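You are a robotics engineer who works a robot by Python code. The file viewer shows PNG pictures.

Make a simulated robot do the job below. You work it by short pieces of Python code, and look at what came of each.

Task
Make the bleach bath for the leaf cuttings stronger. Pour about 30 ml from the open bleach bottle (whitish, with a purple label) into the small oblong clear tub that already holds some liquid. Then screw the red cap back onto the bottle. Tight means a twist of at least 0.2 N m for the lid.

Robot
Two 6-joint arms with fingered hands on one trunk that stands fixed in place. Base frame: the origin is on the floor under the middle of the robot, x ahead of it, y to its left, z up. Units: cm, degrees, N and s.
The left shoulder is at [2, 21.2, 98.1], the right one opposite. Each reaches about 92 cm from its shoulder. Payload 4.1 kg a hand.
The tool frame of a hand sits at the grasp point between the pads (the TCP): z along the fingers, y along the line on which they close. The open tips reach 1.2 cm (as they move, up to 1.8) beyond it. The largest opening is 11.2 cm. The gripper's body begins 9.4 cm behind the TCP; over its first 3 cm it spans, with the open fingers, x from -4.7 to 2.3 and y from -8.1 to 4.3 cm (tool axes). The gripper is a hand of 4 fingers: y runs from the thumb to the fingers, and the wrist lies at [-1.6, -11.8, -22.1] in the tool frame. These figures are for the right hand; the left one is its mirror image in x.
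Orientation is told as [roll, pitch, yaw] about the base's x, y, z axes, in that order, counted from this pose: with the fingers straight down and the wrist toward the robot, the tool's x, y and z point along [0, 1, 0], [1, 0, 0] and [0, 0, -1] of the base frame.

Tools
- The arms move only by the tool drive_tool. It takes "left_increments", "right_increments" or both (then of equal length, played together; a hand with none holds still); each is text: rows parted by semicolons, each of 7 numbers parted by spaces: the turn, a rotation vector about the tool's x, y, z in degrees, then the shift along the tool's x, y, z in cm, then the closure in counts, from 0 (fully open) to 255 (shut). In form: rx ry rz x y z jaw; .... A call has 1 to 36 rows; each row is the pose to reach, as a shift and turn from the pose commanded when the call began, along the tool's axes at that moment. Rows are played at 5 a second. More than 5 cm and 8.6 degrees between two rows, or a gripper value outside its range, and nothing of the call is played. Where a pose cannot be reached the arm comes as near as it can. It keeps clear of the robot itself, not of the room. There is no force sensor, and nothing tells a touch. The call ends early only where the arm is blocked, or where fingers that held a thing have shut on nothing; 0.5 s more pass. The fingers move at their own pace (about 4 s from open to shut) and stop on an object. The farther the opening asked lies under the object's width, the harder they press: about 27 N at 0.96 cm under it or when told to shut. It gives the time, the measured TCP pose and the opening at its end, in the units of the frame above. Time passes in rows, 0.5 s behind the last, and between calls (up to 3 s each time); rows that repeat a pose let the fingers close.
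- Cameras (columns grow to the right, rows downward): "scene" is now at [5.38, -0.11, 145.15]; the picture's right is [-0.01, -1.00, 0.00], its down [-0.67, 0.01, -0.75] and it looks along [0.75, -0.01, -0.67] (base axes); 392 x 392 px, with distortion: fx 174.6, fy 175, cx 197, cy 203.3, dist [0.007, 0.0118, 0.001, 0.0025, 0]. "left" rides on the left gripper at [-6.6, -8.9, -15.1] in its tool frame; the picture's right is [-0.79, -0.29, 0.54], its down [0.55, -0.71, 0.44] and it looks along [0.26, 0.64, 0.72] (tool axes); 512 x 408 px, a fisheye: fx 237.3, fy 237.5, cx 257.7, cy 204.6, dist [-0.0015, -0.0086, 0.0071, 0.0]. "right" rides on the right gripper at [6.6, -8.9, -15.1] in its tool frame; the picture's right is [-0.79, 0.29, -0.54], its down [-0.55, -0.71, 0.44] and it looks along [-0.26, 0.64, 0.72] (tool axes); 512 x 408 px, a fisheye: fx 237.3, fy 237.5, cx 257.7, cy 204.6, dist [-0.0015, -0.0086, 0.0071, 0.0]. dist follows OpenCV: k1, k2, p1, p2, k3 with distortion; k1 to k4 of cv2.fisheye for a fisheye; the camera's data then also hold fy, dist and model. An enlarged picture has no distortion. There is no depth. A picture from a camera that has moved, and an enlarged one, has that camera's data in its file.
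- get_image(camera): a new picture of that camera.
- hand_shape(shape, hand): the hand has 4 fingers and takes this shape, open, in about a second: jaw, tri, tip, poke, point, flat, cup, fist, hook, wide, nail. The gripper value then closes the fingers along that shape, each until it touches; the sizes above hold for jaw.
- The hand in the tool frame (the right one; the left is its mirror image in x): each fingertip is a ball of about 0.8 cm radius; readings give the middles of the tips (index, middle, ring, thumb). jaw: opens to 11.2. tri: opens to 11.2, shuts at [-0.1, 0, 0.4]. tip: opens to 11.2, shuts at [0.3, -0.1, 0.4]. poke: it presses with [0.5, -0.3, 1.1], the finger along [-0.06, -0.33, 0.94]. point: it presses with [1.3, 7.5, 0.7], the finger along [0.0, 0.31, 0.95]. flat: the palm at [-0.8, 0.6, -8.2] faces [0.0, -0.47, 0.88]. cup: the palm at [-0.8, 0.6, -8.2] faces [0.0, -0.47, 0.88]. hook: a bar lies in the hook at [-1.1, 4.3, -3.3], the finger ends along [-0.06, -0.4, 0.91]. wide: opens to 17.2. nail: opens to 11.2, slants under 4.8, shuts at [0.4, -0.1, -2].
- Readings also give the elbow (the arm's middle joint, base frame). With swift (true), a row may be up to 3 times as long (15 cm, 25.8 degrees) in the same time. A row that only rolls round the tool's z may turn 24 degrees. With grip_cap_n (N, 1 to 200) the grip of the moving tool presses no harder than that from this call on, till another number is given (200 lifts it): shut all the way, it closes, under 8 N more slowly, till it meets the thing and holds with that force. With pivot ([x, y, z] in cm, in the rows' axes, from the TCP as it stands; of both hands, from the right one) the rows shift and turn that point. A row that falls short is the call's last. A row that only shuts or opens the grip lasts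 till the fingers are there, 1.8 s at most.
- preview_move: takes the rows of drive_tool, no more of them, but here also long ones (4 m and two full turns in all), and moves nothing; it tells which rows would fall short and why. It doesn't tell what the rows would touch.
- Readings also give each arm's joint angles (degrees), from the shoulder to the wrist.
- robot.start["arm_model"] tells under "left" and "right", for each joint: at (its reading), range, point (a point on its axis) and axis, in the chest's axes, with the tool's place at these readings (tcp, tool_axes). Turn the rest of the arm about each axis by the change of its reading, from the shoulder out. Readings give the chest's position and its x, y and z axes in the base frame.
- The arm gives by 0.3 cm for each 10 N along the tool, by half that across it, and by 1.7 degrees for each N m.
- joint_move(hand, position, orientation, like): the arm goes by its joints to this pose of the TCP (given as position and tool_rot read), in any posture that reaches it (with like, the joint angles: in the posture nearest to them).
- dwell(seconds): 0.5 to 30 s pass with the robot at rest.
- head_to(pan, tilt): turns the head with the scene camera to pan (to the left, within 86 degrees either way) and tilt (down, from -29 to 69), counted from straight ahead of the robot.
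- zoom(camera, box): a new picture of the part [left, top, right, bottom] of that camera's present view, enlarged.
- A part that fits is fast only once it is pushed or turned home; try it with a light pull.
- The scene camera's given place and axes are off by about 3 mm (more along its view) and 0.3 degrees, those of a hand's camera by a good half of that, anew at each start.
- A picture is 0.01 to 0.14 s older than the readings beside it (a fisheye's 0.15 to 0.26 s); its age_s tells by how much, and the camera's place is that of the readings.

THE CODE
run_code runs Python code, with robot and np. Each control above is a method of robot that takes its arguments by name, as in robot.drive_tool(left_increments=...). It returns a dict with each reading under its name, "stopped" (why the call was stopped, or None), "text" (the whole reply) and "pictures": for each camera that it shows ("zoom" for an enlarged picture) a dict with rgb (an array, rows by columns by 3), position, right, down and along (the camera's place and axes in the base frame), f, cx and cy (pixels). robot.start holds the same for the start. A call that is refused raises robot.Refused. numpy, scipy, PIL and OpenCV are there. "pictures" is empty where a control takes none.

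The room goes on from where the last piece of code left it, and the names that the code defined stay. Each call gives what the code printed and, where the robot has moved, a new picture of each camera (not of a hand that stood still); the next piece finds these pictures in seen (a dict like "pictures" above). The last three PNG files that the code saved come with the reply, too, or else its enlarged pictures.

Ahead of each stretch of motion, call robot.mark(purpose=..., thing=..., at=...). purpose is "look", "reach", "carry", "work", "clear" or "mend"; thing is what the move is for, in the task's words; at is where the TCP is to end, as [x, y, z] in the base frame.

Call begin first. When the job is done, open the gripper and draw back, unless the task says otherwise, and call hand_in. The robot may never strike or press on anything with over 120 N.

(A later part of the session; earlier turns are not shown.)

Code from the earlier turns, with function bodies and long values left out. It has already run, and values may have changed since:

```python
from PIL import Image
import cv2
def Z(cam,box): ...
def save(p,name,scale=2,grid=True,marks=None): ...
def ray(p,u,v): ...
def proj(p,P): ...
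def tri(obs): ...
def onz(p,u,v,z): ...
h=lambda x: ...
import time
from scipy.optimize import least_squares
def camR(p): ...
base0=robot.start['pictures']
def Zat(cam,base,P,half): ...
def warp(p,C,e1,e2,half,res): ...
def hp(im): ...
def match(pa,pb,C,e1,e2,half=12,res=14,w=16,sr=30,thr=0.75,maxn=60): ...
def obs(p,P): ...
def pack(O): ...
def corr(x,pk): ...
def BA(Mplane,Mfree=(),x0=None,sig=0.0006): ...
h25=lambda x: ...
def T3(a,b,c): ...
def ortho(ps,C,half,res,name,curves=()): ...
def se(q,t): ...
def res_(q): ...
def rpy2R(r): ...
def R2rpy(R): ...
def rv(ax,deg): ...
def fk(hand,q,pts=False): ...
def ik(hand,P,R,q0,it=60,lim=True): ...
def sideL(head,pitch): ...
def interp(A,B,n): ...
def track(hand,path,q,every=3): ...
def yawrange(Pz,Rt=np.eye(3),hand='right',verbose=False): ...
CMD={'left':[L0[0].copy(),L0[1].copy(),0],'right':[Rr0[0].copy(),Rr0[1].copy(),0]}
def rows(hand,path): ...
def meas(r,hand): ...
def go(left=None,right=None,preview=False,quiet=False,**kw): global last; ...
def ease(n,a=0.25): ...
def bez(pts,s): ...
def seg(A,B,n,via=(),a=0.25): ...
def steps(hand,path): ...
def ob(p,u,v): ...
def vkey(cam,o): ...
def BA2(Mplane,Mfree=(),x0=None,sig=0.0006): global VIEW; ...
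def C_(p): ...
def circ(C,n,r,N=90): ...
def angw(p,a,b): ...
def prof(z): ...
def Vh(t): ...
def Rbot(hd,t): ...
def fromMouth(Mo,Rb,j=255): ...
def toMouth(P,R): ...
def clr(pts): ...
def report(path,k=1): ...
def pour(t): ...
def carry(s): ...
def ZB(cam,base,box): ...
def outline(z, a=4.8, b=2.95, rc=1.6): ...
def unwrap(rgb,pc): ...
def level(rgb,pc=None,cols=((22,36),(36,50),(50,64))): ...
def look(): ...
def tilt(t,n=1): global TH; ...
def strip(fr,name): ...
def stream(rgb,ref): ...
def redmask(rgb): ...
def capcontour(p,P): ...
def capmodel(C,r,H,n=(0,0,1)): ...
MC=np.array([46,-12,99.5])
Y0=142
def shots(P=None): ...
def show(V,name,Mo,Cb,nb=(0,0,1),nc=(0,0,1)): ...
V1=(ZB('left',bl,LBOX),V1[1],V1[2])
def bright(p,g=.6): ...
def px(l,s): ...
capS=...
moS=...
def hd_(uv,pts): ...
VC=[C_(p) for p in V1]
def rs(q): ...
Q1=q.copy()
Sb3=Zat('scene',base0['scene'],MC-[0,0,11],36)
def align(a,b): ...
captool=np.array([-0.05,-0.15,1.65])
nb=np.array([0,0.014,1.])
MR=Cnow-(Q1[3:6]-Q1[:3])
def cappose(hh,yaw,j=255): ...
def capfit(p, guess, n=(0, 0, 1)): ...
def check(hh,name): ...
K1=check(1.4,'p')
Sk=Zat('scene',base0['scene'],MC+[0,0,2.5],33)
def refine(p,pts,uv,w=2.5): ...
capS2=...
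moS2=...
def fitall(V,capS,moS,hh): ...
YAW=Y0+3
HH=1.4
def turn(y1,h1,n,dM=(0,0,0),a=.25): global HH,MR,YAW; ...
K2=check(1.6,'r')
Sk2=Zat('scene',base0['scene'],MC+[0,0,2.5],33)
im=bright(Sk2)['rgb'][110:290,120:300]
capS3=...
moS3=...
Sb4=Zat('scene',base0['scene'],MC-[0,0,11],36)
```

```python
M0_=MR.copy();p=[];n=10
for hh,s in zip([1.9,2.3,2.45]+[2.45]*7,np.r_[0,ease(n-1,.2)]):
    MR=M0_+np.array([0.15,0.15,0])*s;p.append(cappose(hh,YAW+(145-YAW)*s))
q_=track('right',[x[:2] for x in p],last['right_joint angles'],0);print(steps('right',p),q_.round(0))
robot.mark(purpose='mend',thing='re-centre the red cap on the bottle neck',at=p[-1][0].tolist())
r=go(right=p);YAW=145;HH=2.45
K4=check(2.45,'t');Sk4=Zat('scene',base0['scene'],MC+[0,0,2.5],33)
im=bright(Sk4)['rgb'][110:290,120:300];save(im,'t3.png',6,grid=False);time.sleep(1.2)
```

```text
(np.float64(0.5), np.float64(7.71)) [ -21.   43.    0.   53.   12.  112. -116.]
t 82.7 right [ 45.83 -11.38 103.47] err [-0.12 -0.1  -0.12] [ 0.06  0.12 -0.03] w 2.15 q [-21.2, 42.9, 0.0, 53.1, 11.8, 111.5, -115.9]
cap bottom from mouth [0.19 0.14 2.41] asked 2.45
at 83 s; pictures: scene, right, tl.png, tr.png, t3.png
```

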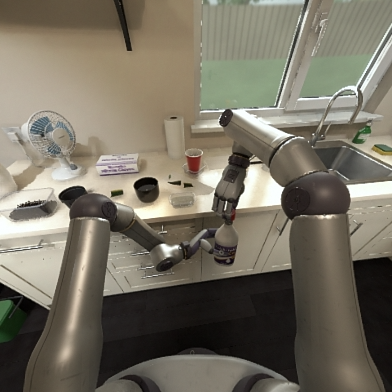

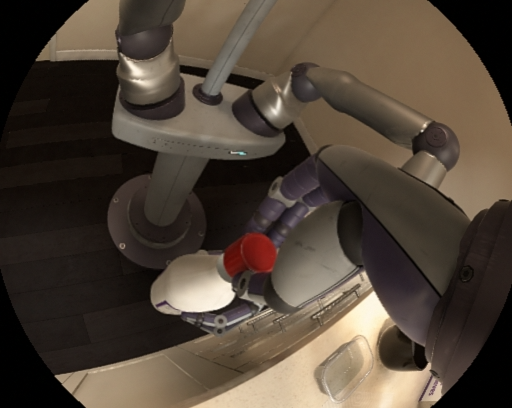

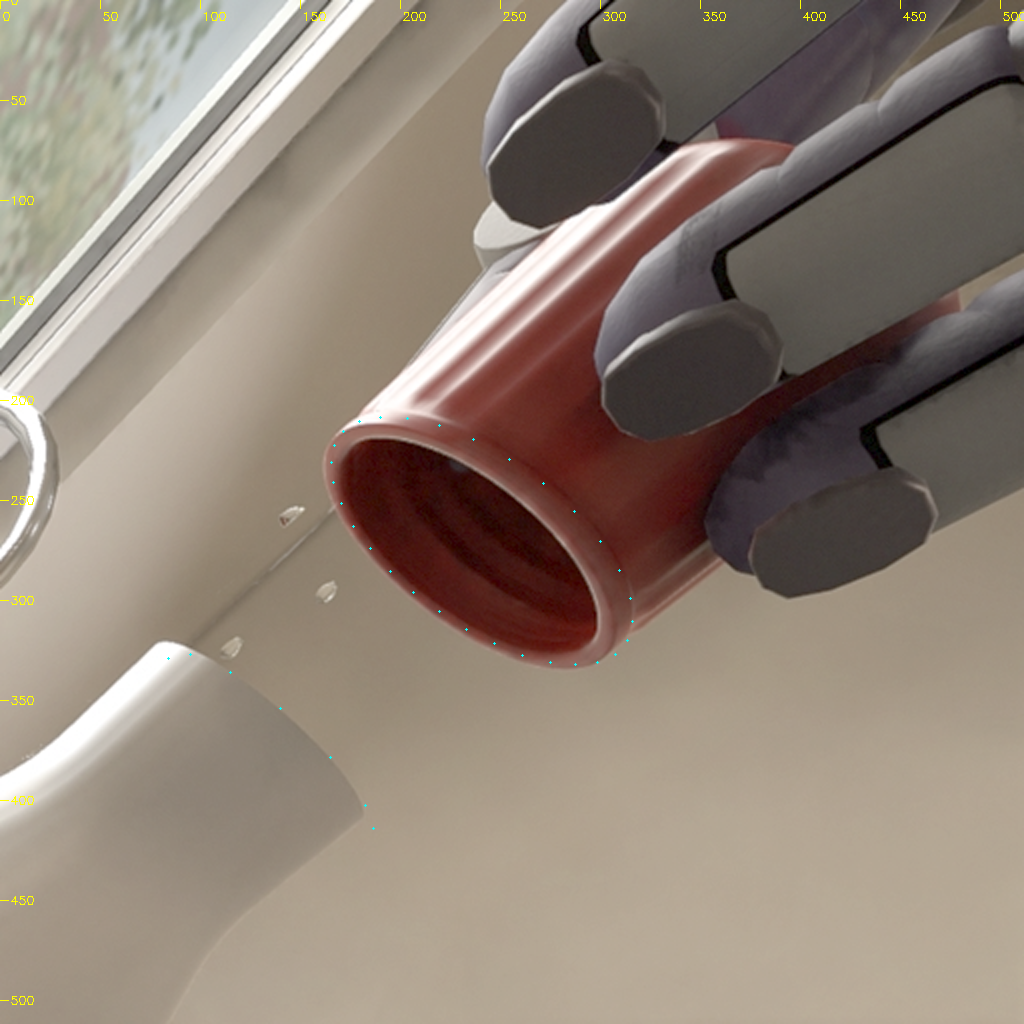

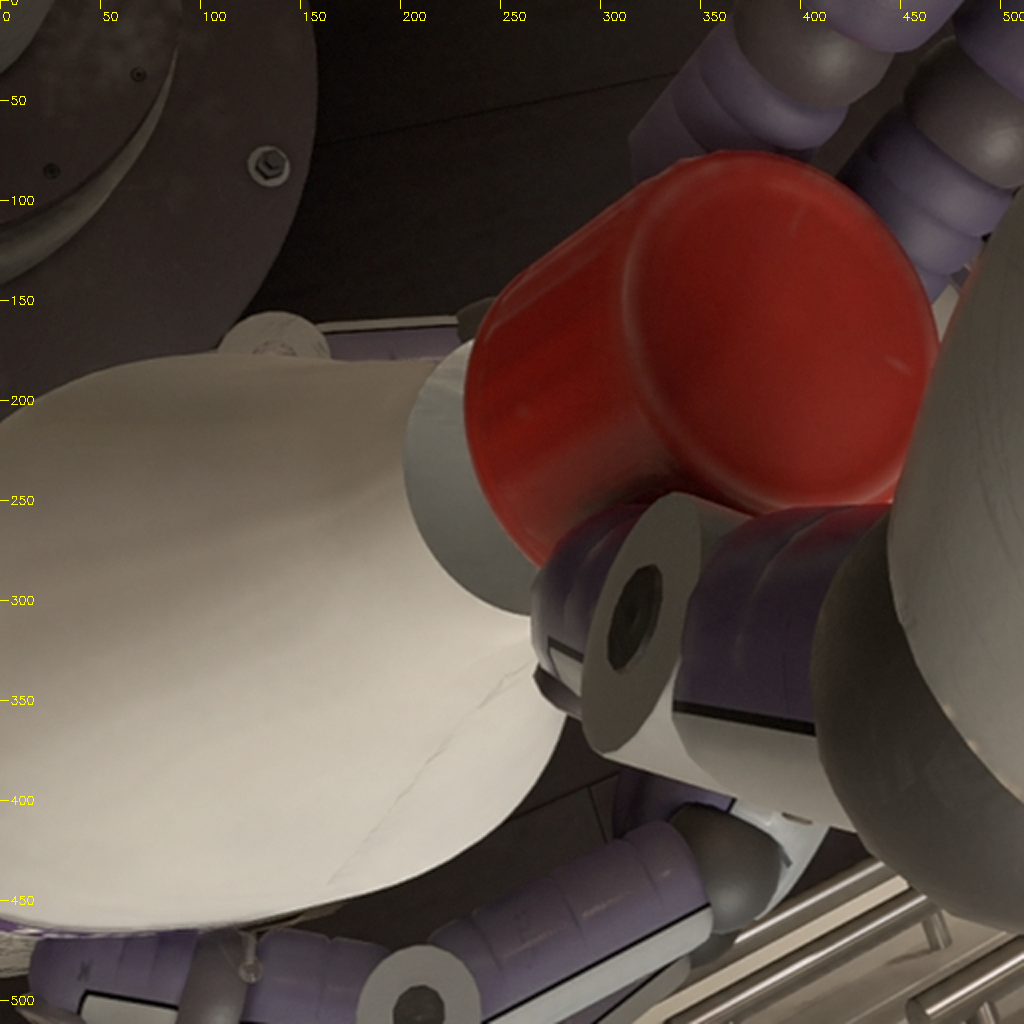

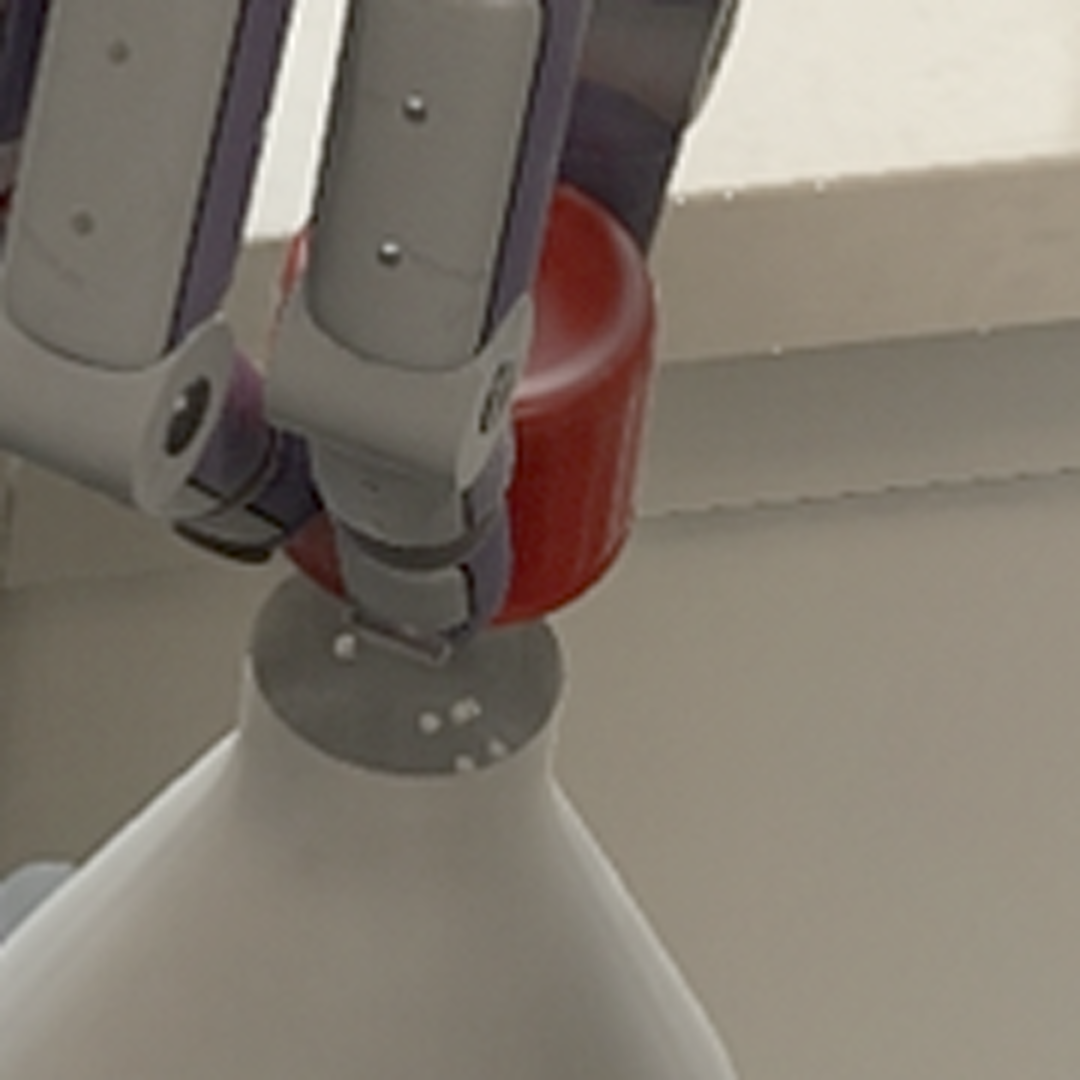

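```python
capS4=[px([(324,465),(330,500),(352,540),(390,580),(440,620),(490,648),(530,663),(570,668),(605,660),(625,640),(335,436),(385,387),(580,218),(660,160),(700,142),(740,138),(660,608),(700,578)],2),
px([(464,405),(470,350),(486,310),(505,283),(474,470),(505,527),(536,561),(560,242),(620,197),(685,158),(740,150),(800,158),(860,192),(910,255),(935,325)],2),
px([(572,188),(610,214),(643,260),(658,325),(646,430),(631,532),(606,577),(560,608),(510,624),(295,565),(330,591),(293,247),(281,298)],6)+[120,110]]
moS4=[px([(157,643),(175,642),(215,660),(260,692),(310,738),(350,787),(363,815)],2),px([(465,344),(432,373),(410,420),(405,470),(419,530),(450,577),(490,604),(525,615)],2),
px([(285,582),(260,612),(250,655),(268,705),(315,747),(375,770),(435,776),(495,762),(543,727),(563,675),(550,632)],6)+[120,110]]
Q4=fitall([K4[0],K4[1],Sk4],capS4,moS4,2.4)
Sb5=Zat('scene',base0['scene'],MC-[0,0,11],36);Rb5=ZB('right',None,[135,225,255,345])
br=seen['right'];Rb5['Rc']=camR(br)
save(bright(Sb5),'u1.png',2.6);save(bright(Rb5,.8),'u2.png');time.sleep(1.2)
```

```text
raw d [ 0.07 -0.08  2.37] tilt [-0.24  1.09] 0.570064663135672
mouth [ 45.88 -11.47  99.43] d [ 0.1  -0.08  2.38] +- [0.01 0.02 0.02] tilt [-0.87  1.38] [1.76 1.49] [ 0.04  0.04 -0.06  0.03  0.09  0.08 -0.09 -0.2  -0.01] 0.4536986813821426
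[-0.3  0.1  0.6 -0.5 -0.1 -0.2  0.5  0.5  0.1 -1.6 -0.6  0.8 -2.5 -3.8  1.3  0.9 -0.4 -0.2  0.3  0.  -0.3 -0.4 -0.2  0.3  0.4  0.3 -0.   0.6  0.4  0.4 -0.1
 -0.4  0.1  0.4 -0.6 -1.6 -0.6  0.9  0.5  0.2  0.1 -0.2 -0.  -0.1 -0.1 -0.1 -0.   0.   0.5  0.3  0.9 -1.3 -0.6  0.1  0.2  0.5  0.5  0.6  0.8 -0.2 -0.   0.
 -0.1 -0.2  0.1 -0.  -0.2 -0.4 -0.  -0.1  0.3  0.5  0.3  0.3 -0.4  0.2  0.6  0.5 -0.6 -1.3 -0.1 -0.4 -0.1]
at 83 s; pictures: u1.png, u2.png
```

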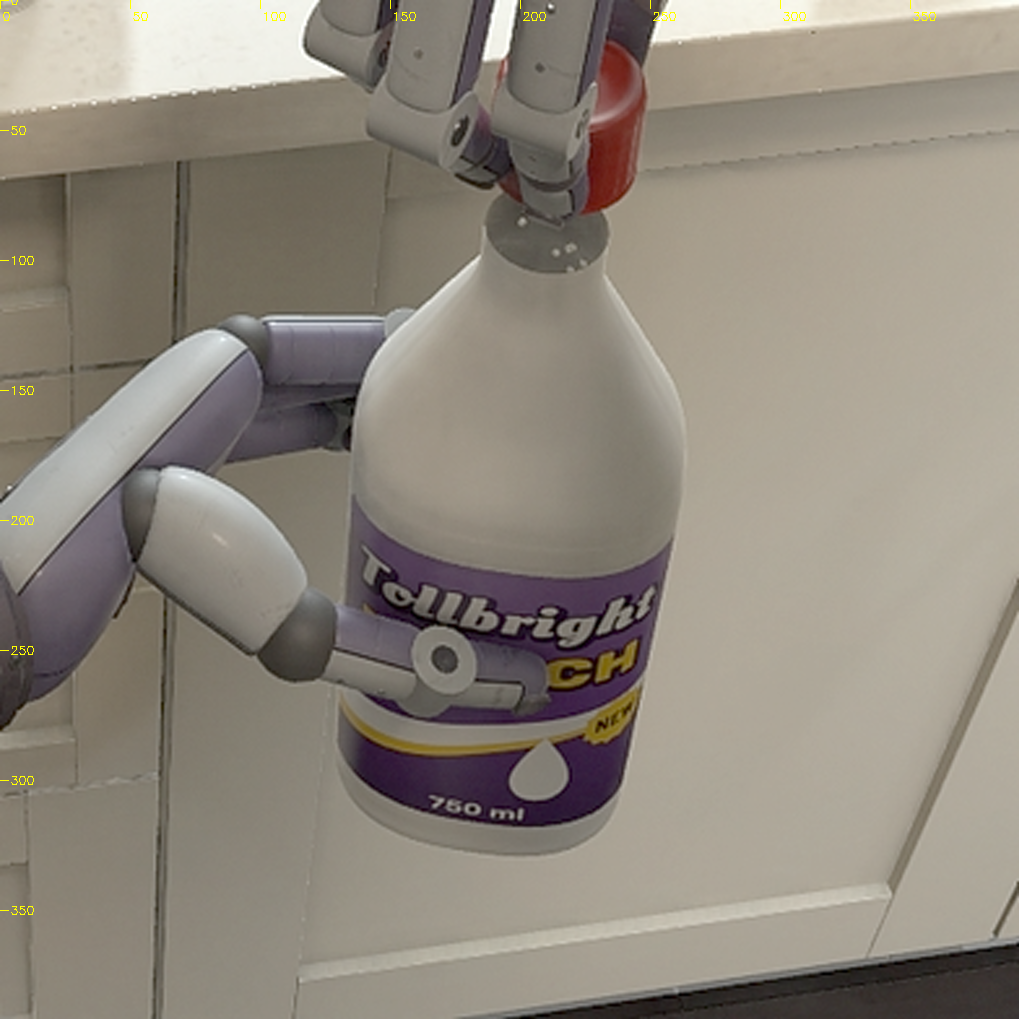

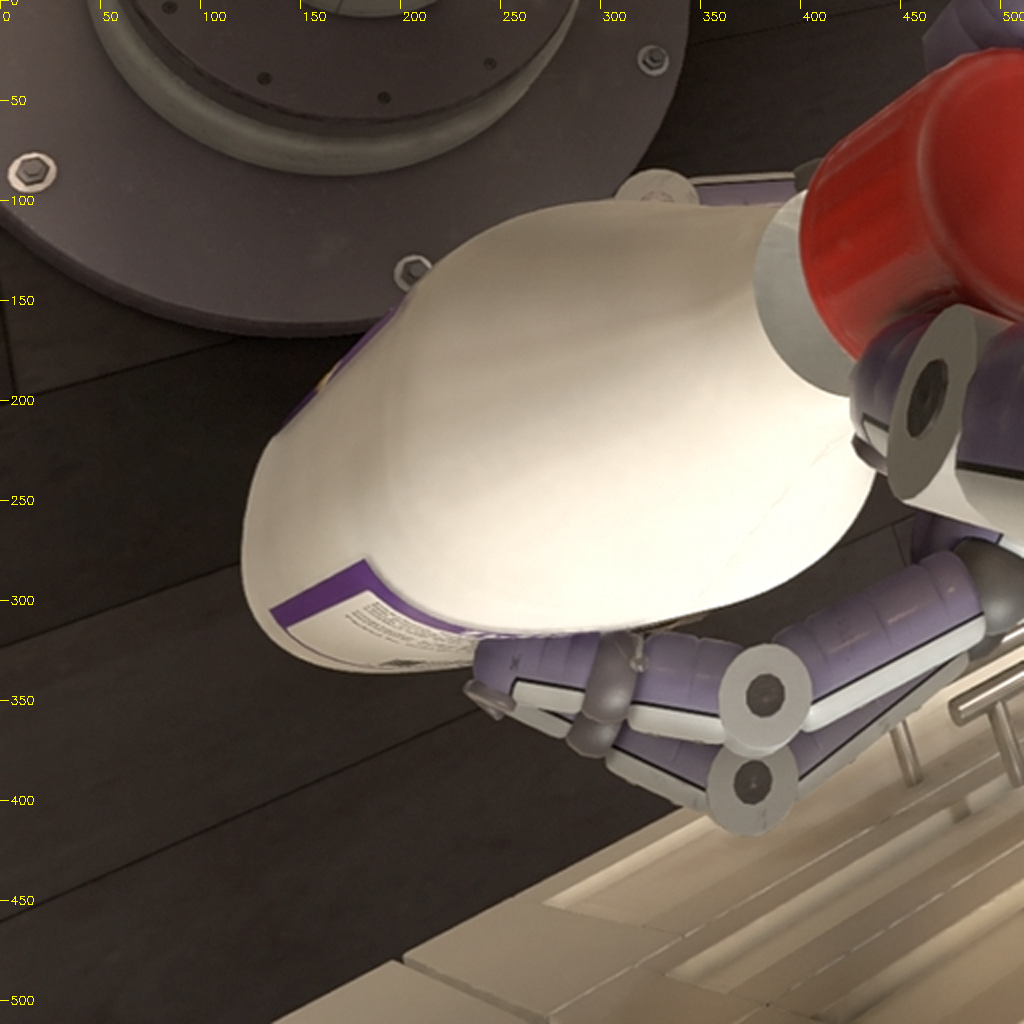

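```python
Cnow=CMD['right'][0]+CMD['right'][1]@captool
nb=np.array([-0.012,0.032,1.]);RBt=align([0,0,1],[-0.005,0.026,1])
MR=Cnow-np.array([0.085,-0.08,2.38])
p=[cappose(hh,145) for hh in (2.35,2.2,2.0,1.75,1.5)]
robot.mark(purpose='carry',thing='red cap onto the bleach bottle',at=p[-1][0].tolist())
r=go(right=p);HH=1.5;print(r['left_position'],r['left_tool_rot'])
K5=check(1.6,'v');Sk5=Zat('scene',base0['scene'],MC+[0,0,2.5],33)
im=bright(Sk5)['rgb'][110:290,120:300];save(im,'v3.png',6,grid=False);time.sleep(1.2)
```

```text
t 84.0 right [ 45.79 -11.1  102.85] err [-0.05  0.03  0.14] [ 0.1   0.01 -0.14] w 2.15 q [-21.5, 42.6, 0.0, 55.3, 11.1, 109.3, -116.0]
[45.98, -12.01, 85.61] [-75.7, 0.1, -9.8]
cap bottom from mouth [0.28 0.21 1.99] asked 1.6
at 84 s; pictures: scene, right, vl.png, vr.png, v3.png
```

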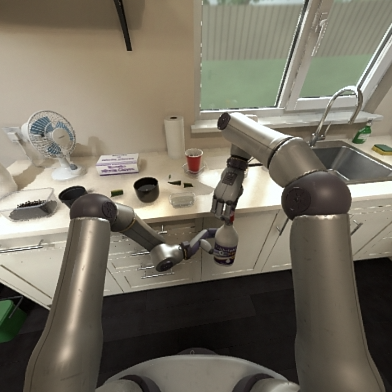

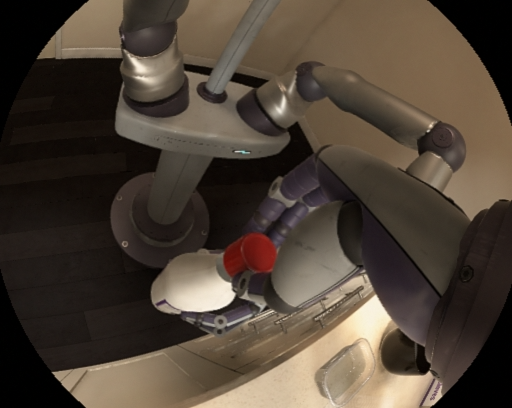

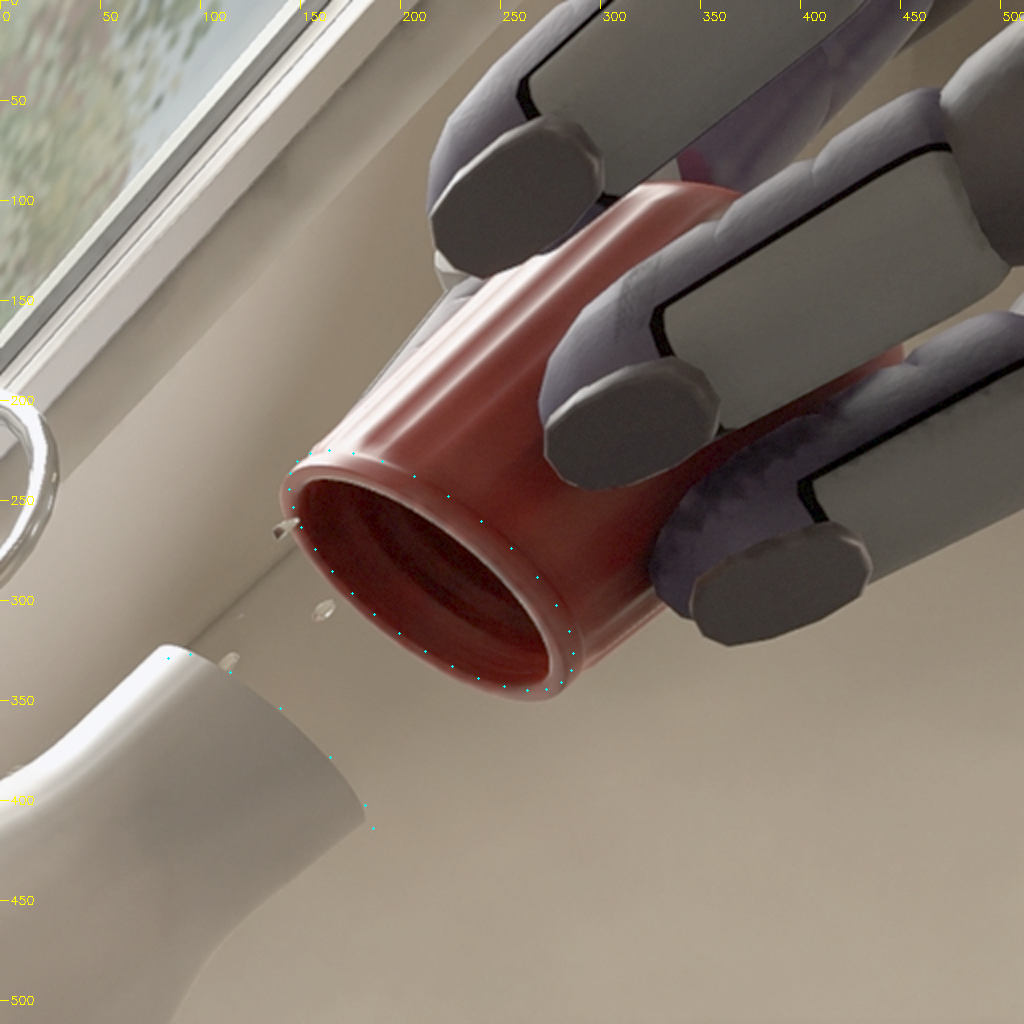

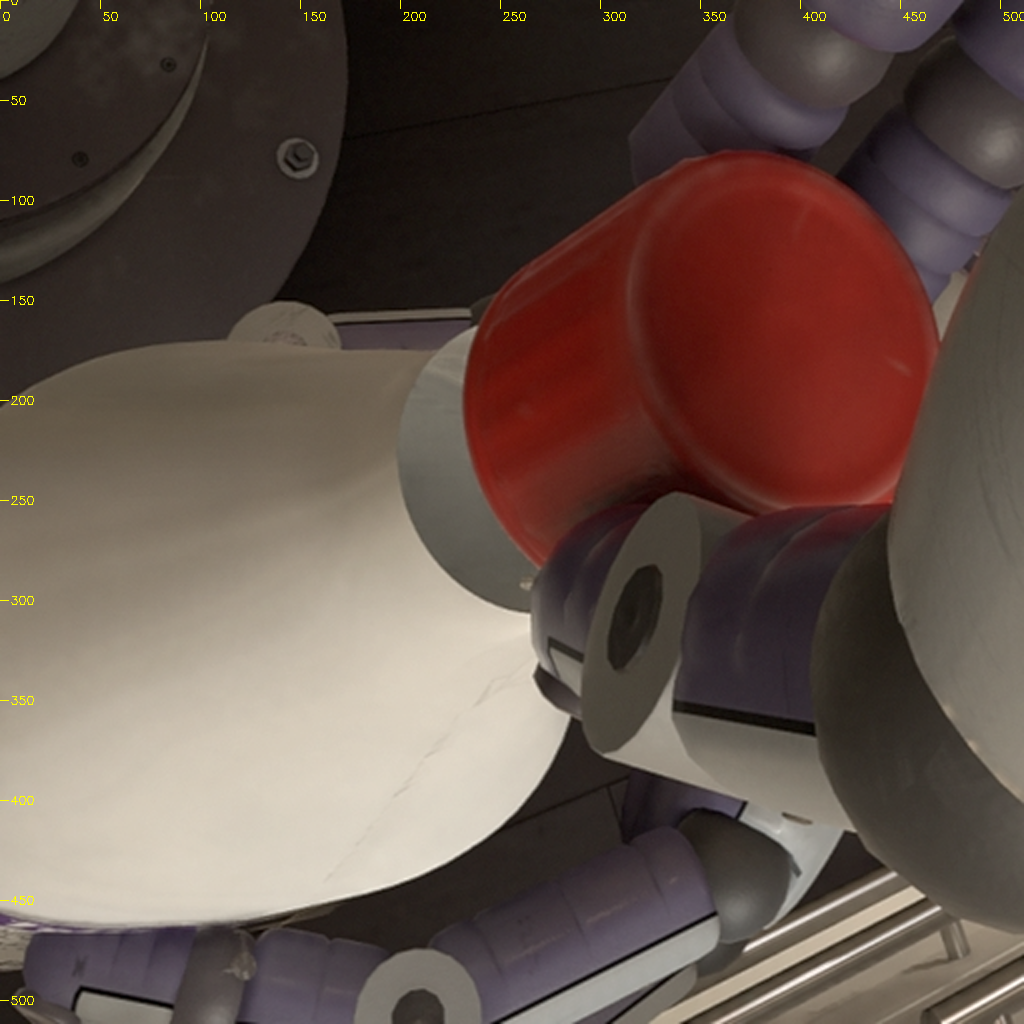

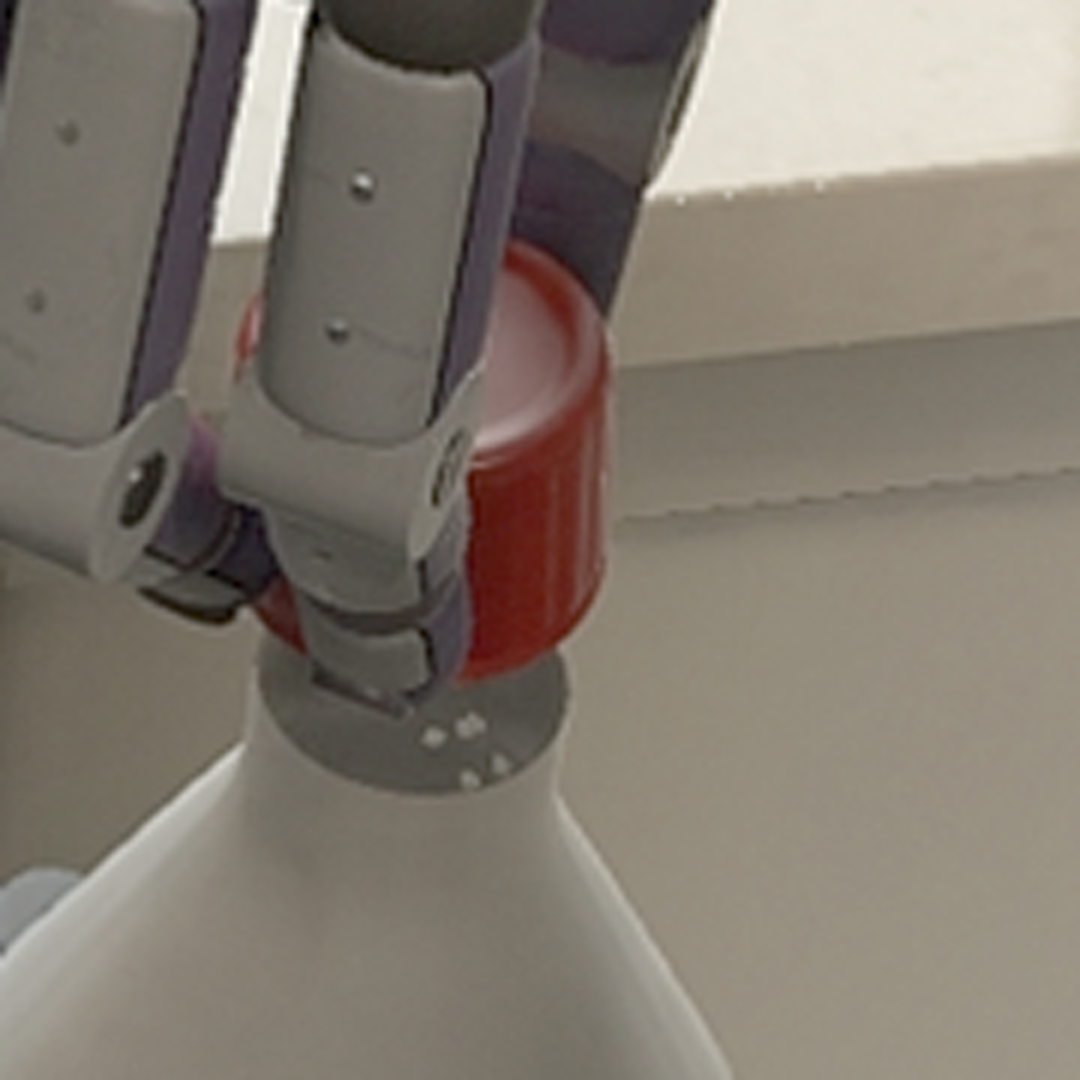

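```python
capS5=[px([(280,495),(287,530),(312,572),(350,610),(400,649),(450,679),(490,695),(530,701),(560,694),(578,675),(292,466),(340,420),(600,217),(630,192),(670,182),(610,648),(650,619)],2),
px([(464,405),(470,350),(486,310),(505,283),(474,470),(505,527),(536,561),(560,242),(620,197),(685,158),(740,150),(800,158),(860,192),(910,255),(935,325)],2),
px([(525,242),(565,271),(598,318),(611,385),(607,480),(604,575),(584,622),(540,658),(480,680),(262,618),(295,645),(248,305),(236,360)],6)+[120,110]]
moS5=[px([(159,646),(177,645),(217,663),(262,695),(312,741),(352,790),(365,818)],2),px([(468,331),(432,357),(406,405),(398,460),(412,520),(445,572),(487,602),(522,612)],2),
px([(266,635),(258,672),(274,722),(320,764),(380,788),(440,795),(500,782),(548,748),(569,695),(560,655)],6)+[120,110]]
Q5=fitall([K5[0],K5[1],Sk5],capS5,moS5,1.9)
capS3b=capS3+[px([(300,268),(350,228),(440,215),(540,236),(610,290),(639,360),(622,500),(603,590),(570,642),(510,673),(440,683),(360,668),(300,635),(258,590)],6)+[120,110]]
moS3b=moS3+[px([(250,608),(240,650),(256,700),(300,741),(360,765),(420,772),(480,760),(530,725),(552,672)],6)+[120,110]]
Q3=fitall([K2[0],K2[1],Sk2],capS3b,moS3b,1.9)
```

```text
raw d [0.02 0.24 1.81] tilt [-0.15  2.01] 0.6415161532990039
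mouth [ 45.9  -11.6   99.28] d [0.03 0.22 1.81] +- [0.01 0.02 0.02] tilt [-0.28  3.04] [1.78 1.49] [ 0.06 -0.01 -0.02  0.04  0.16  0.07 -0.13 -0.14 -0.04] 0.519136801922765
[-1.9  2.   0.4 -0.1 -0.3 -0.1 -0.3  0.5  0.1 -1.2  0.5  0.1 -7.9 -0.1  1.   0.2  0.4  0.4 -0.2 -0.1  0.   0.2  0.3 -0.2  0.6  0.2 -1.2  0.3  0.5 -0.2 -0.5
 -0.2  0.6  0.4 -1.1 -0.5  0.6  0.3  0.1 -0.1 -0.3 -0.1  0.1 -0.  -0.   0.  -0.1  0.7  0.5 -0.5 -2.3 -1.5  0.7  0.2 -0.2 -0.3 -0.3 -0.   0.1  0.2 -0.3 -0.4
 -0.1  0.2  0.2  0.4  0.7  0.6  0.3  0.   0.4 -0.1 -0.2  0.3  1.1  0.4 -0.9 -0.9 -0.3  0.2  0.1]
raw d [-0.18 -0.05  1.8 ] tilt [0.11 1.32] 0.6709254147694388
mouth [ 46.15 -11.5   99.31] d [-0.18 -0.02  1.81] +- [0.01 0.01 0.02] tilt [-0.19  0.51] [1.77 1.49] [-0.02  0.05 -0.05  0.18  0.05  0.13 -0.12 -0.12 -0.06] 0.5562501739856274
[ 0.2 -0.1 -0.5 -0.2 -0.1  0.9  0.9 -0.1 -3.  -0.4 -0.9 -0.1 -0.1  0.  -2.2 -0.1  3.4  0.2 -1.4  2.4  1.2 -1.5 -1.5  0.9  0.8 -0.1  0.4  0.6  0.3 -0.3  0.2
  0.1  0.2  0.9 -1.6 -1.1 -0.5  0.4  0.7  0.1  0.2  0.  -0.2 -0.4 -0.4  0.4 -0.1  0.1  0.8 -0.9  0.7  0.2 -1.9  0.4  0.2  0.1  0.   0.4  0.3  0.1 -0.  -0.4
 -0.3  0.1 -0.  -0.1 -0.1 -0.1  0.1  0.  -0.1  0.3 -0.3  1.2  0.4  0.9 -0.8 -0.8 -0.4 -0.1 -0. ]
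at 84 s; pictures: none, as the robot has not moved
```

```python
turn(25,1.45,17,dM=(0,-0.08,0),a=.15)
K6=check(1.7,'w');Sk6=Zat('scene',base0['scene'],MC+[0,0,2.5],33)
im=bright(Sk6)['rgb'][110:290,120:300];save(im,'w3.png',6,grid=False);time.sleep(1.2)
```

```text
(np.float64(0.03), np.float64(7.89)) [-28.  10.   0. 119. -37.  29.  26.]
t 87.8 right [ 46.21 -11.06 102.74] err [0.07 0.18 0.08] [ 0.24 -0.16  0.11] w 2.14 q [-27.9, 10.0, 0.0, 119.0, -36.7, 28.1, 26.2]
[46.0, -12.22, 85.74] [-75.9, -0.1, -10.0] 5.56 [[0.81, 1.96, 0.5], [-1.11, 1.86, 0.39], [-2.91, 1.33, 0.0], [0.06, -2.35, 0.34]]
cap bottom from mouth [0.46 0.34 1.67] asked 1.7
at 88 s; pictures: scene, right, wl.png, wr.png, w3.png
```

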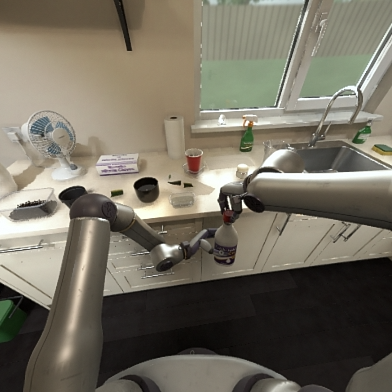

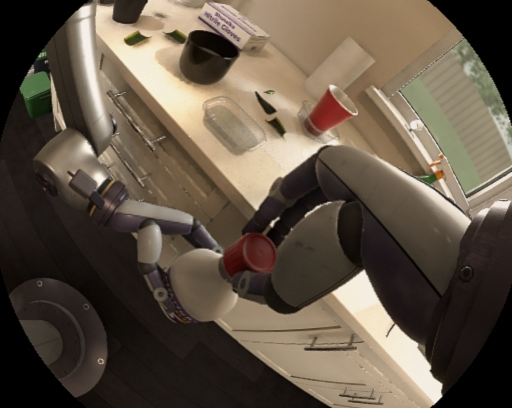

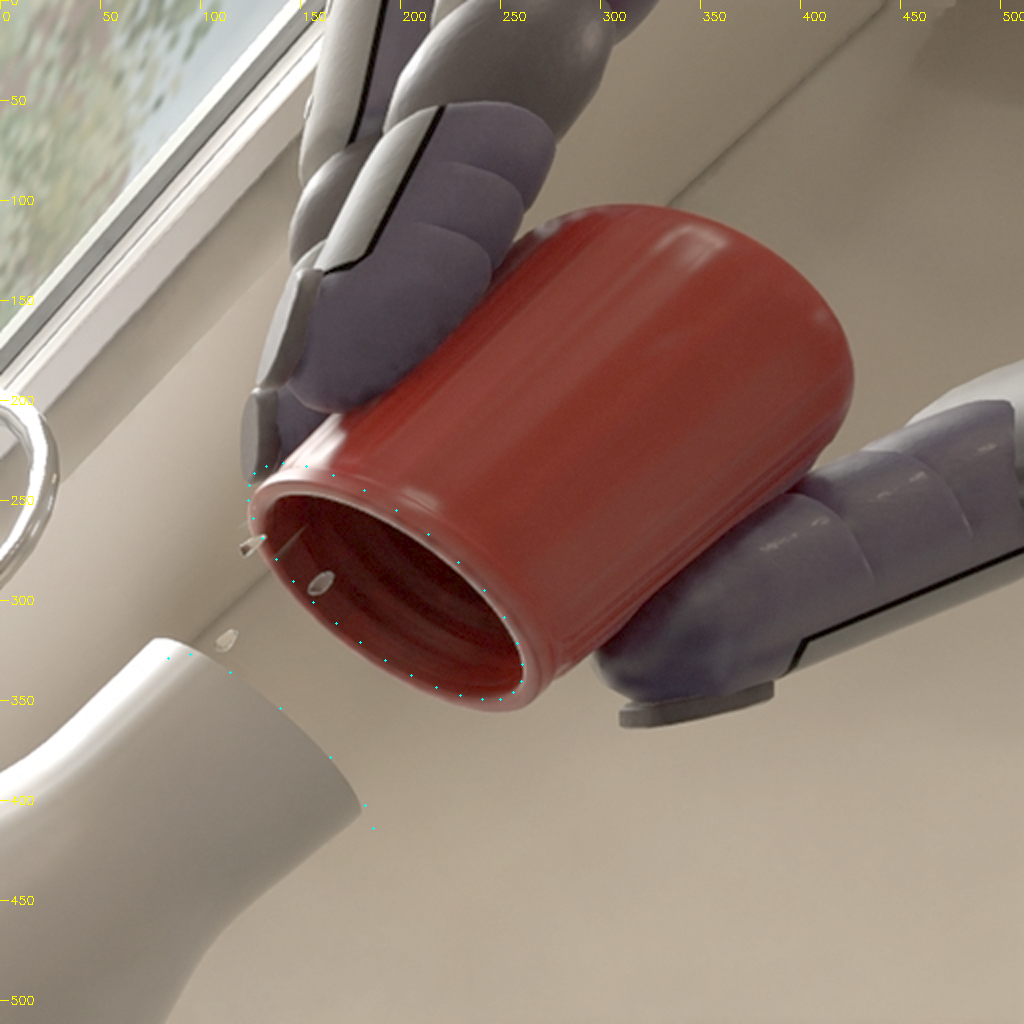

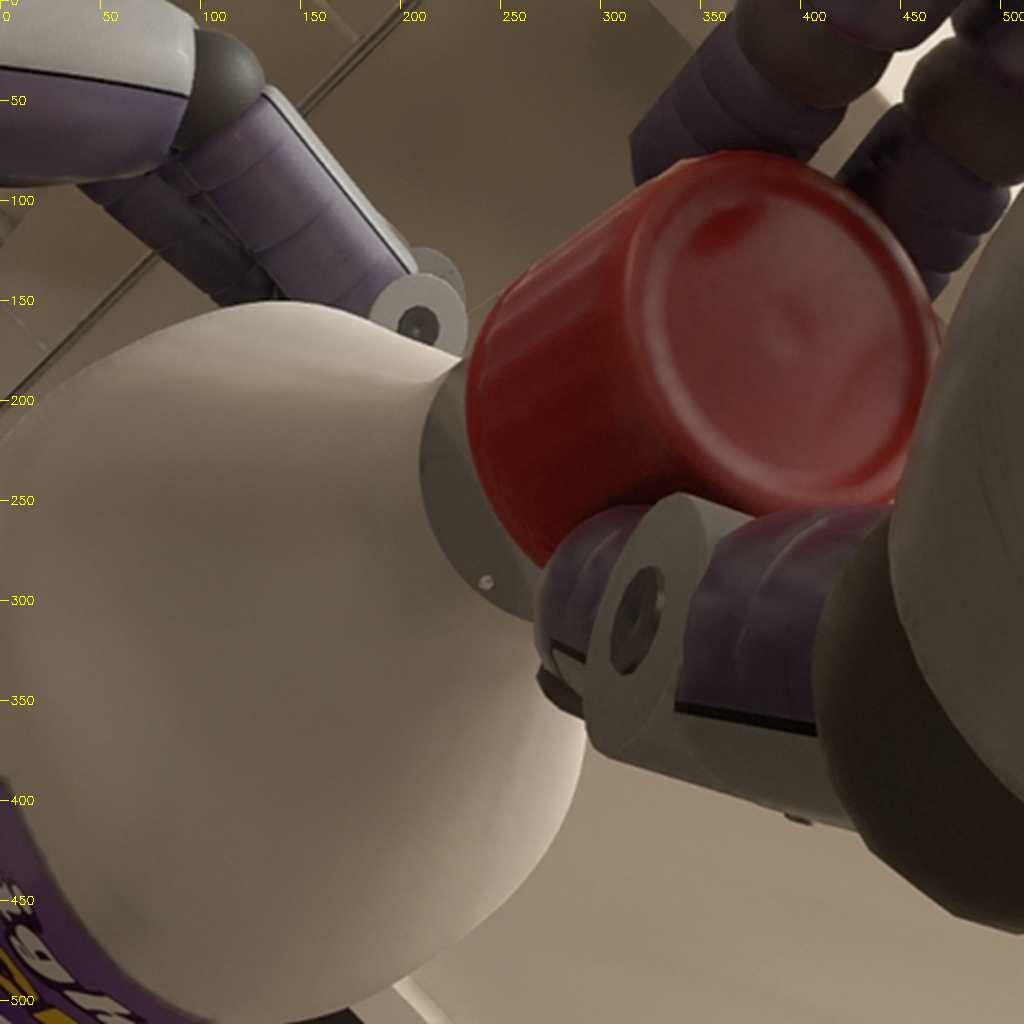

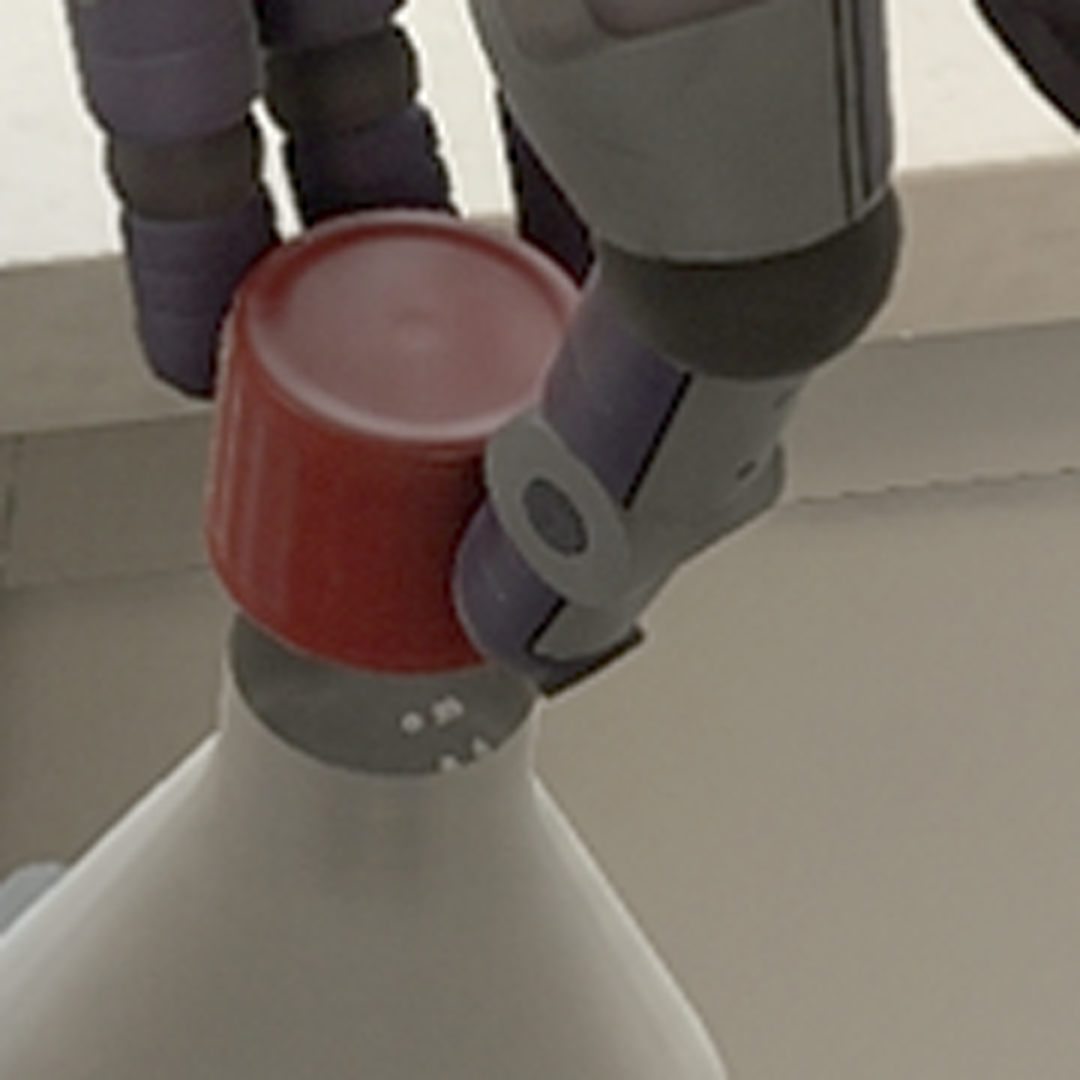

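```python
capS6=[px([(248,515),(256,550),(282,592),(320,629),(370,666),(420,693),(460,707),(500,712),(530,702),(258,486),(300,444),(570,214),(620,204),(680,210),(750,238),(810,286),(846,340),(853,390),(838,432),(505,256),(580,660),(810,466)],2),
px([(466,405),(472,350),(488,310),(507,284),(476,470),(507,528),(537,562),(560,244),(620,198),(685,158),(740,150),(800,158),(860,192),(910,255),(935,325)],2),
px([(270,258),(330,220),(410,208),(490,226),(560,272),(236,310),(220,385),(207,500),(210,560),(240,610),(300,650),(380,671),(450,671)],6)+[120,110]]
moS6=[px([(152,640),(170,638),(210,656),(255,687),(305,733),(347,783),(361,811)],2),px([(455,368),(432,400),(420,445),(423,500),(444,552),(480,595),(520,619)],2),
px([(236,622),(230,660),(248,706),(292,746),(350,769),(410,775),(470,763),(520,730)],6)+[120,110]]
Q6=fitall([K6[0],K6[1],Sk6],capS6,moS6,1.7)
```

```text
raw d [0.11 0.12 1.59] tilt [1.61 0.77] 0.5134442669991741
mouth [ 45.99 -11.47  99.33] d [0.12 0.08 1.6 ] +- [0.01 0.01 0.01] tilt [1.33 1.51] [1.78 1.49] [-0.04  0.17 -0.03  0.11 -0.11  0.06 -0.05 -0.02 -0.03] 0.4905892809087544
[-1.1 -0.   1.2  0.7  0.2 -0.2 -0.3 -0.1 -0.1  0.3  0.1  1.8  1.  -0.2 -0.8 -0.6  0.5  2.8 -0.9 -5.3  0.1 -0.8  0.5 -0.8 -0.7 -0.3  0.2  0.6  0.6  0.3  0.1
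 -0.5 -0.5  0.2  0.2  0.1  0.4  0.8 -0.1 -1.3 -0.5  0.8 -0.   0.3  0.5 -0.1 -0.1 -0.  -0.2 -0.2 -0.2 -0.1  0.7  0.4 -1.2  0.1  0.2  0.9 -0.8 -0.  -0.  -0.3
  0.1  0.  -0.4 -0.2  0.1  0.1  0.1  0.1  0.2  0.1 -0.2  1.1 -0.2  0.7 -0.7  0.4 -0.4 -0.2 -0.2  0.4  0.1]
at 88 s; pictures: none, as the robot has not moved
```

```python
def autofit(V,hh,q0):
    VCs=[C_(p) for p in V];capS=[]
    for p in V:
        f=cv2.GaussianBlur(p['rgb'].astype(np.float32),(0,0),.8)
        m=((f[...,0]>1.62*f[...,1])&(f[...,0]>1.6*f[...,2])).astype(np.uint8);m=cv2.morphologyEx(m,cv2.MORPH_OPEN,np.ones((5,5),np.uint8))
        c=max(cv2.findContours(m,cv2.RETR_EXTERNAL,cv2.CHAIN_APPROX_NONE)[0],key=cv2.contourArea);capS.append(cv2.convexHull(c)[:,0].astype(float))
    def rs(q):
        n=np.r_[q[3:5],1];n/=np.linalg.norm(n)
        return np.r_[np.concatenate([hd_(proj(VCs[i],capmodel(q[:3],1.77,2.8,n)),capS[i]) for i in range(len(V))]),(q[3:5]-nb[:2])/.02]
    s=least_squares(rs,np.r_[q0[:3]+[0,0,hh],0,0],loss='cauchy',f_scale=2);return s.x[:3],np.degrees(s.x[3:]),np.median(abs(s.fun))
for K,S,hh in [(K1,Sk,1.86),(K2,Sk2,1.81),(K5,Sk5,1.81),(K6,Sk6,1.6)]: print(hh,autofit([K[0]],hh,Q6))
turn(10,1.0,3,dM=(-0.08,-0.04,0),a=.15)
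K7=check(1.3,'x');Sk7=Zat('scene',base0['scene'],MC+[0,0,2.5],33);print(autofit([K7[0]],1.3,Q6))
im=bright(Sk7)['rgb'][110:290,120:300];save(im,'x3.png',6,grid=False);time.sleep(1.2)
```

```text
1.86 (array([ 45.9 , -11.6 , 101.01]), array([0.66, 2.86]), np.float64(1.0566880890032948))
1.81 (array([ 46.13, -12.1 , 101.52]), array([-0.1 ,  2.42]), np.float64(1.0490761929237067))
1.81 (array([ 46.33, -12.23, 101.66]), array([0.62, 2.16]), np.float64(1.2406820580569822))
1.6 (array([ 46.07, -11.23, 100.93]), array([0.92, 1.43]), np.float64(0.7580747865112709))
(np.float64(0.16), np.float64(5.0)) [-30.  10.   0. 125. -58.  31.  60.]
t 88.8 right [ 46.01 -11.09 102.31] err [-0.07  0.25  0.1 ] [0.17 0.18 0.11] w 2.07 q [-29.6, 9.9, 0.0, 124.6, -57.7, 31.3, 60.2]
[46.0, -12.22, 85.74] [-76.0, 0.1, -9.9] 5.54 [[0.81, 1.96, 0.5], [-1.14, 1.79, 0.42], [-2.91, 1.33, 0.0], [0.11, -2.36, 0.39]]
cap bottom from mouth [0.46 0.34 1.27] asked 1.3
(array([ 45.83, -10.67, 100.2 ]), array([1.49, 2.69]), np.float64(0.2641196803057255))
at 89 s; pictures: scene, right, xl.png, xr.png, x3.png
```

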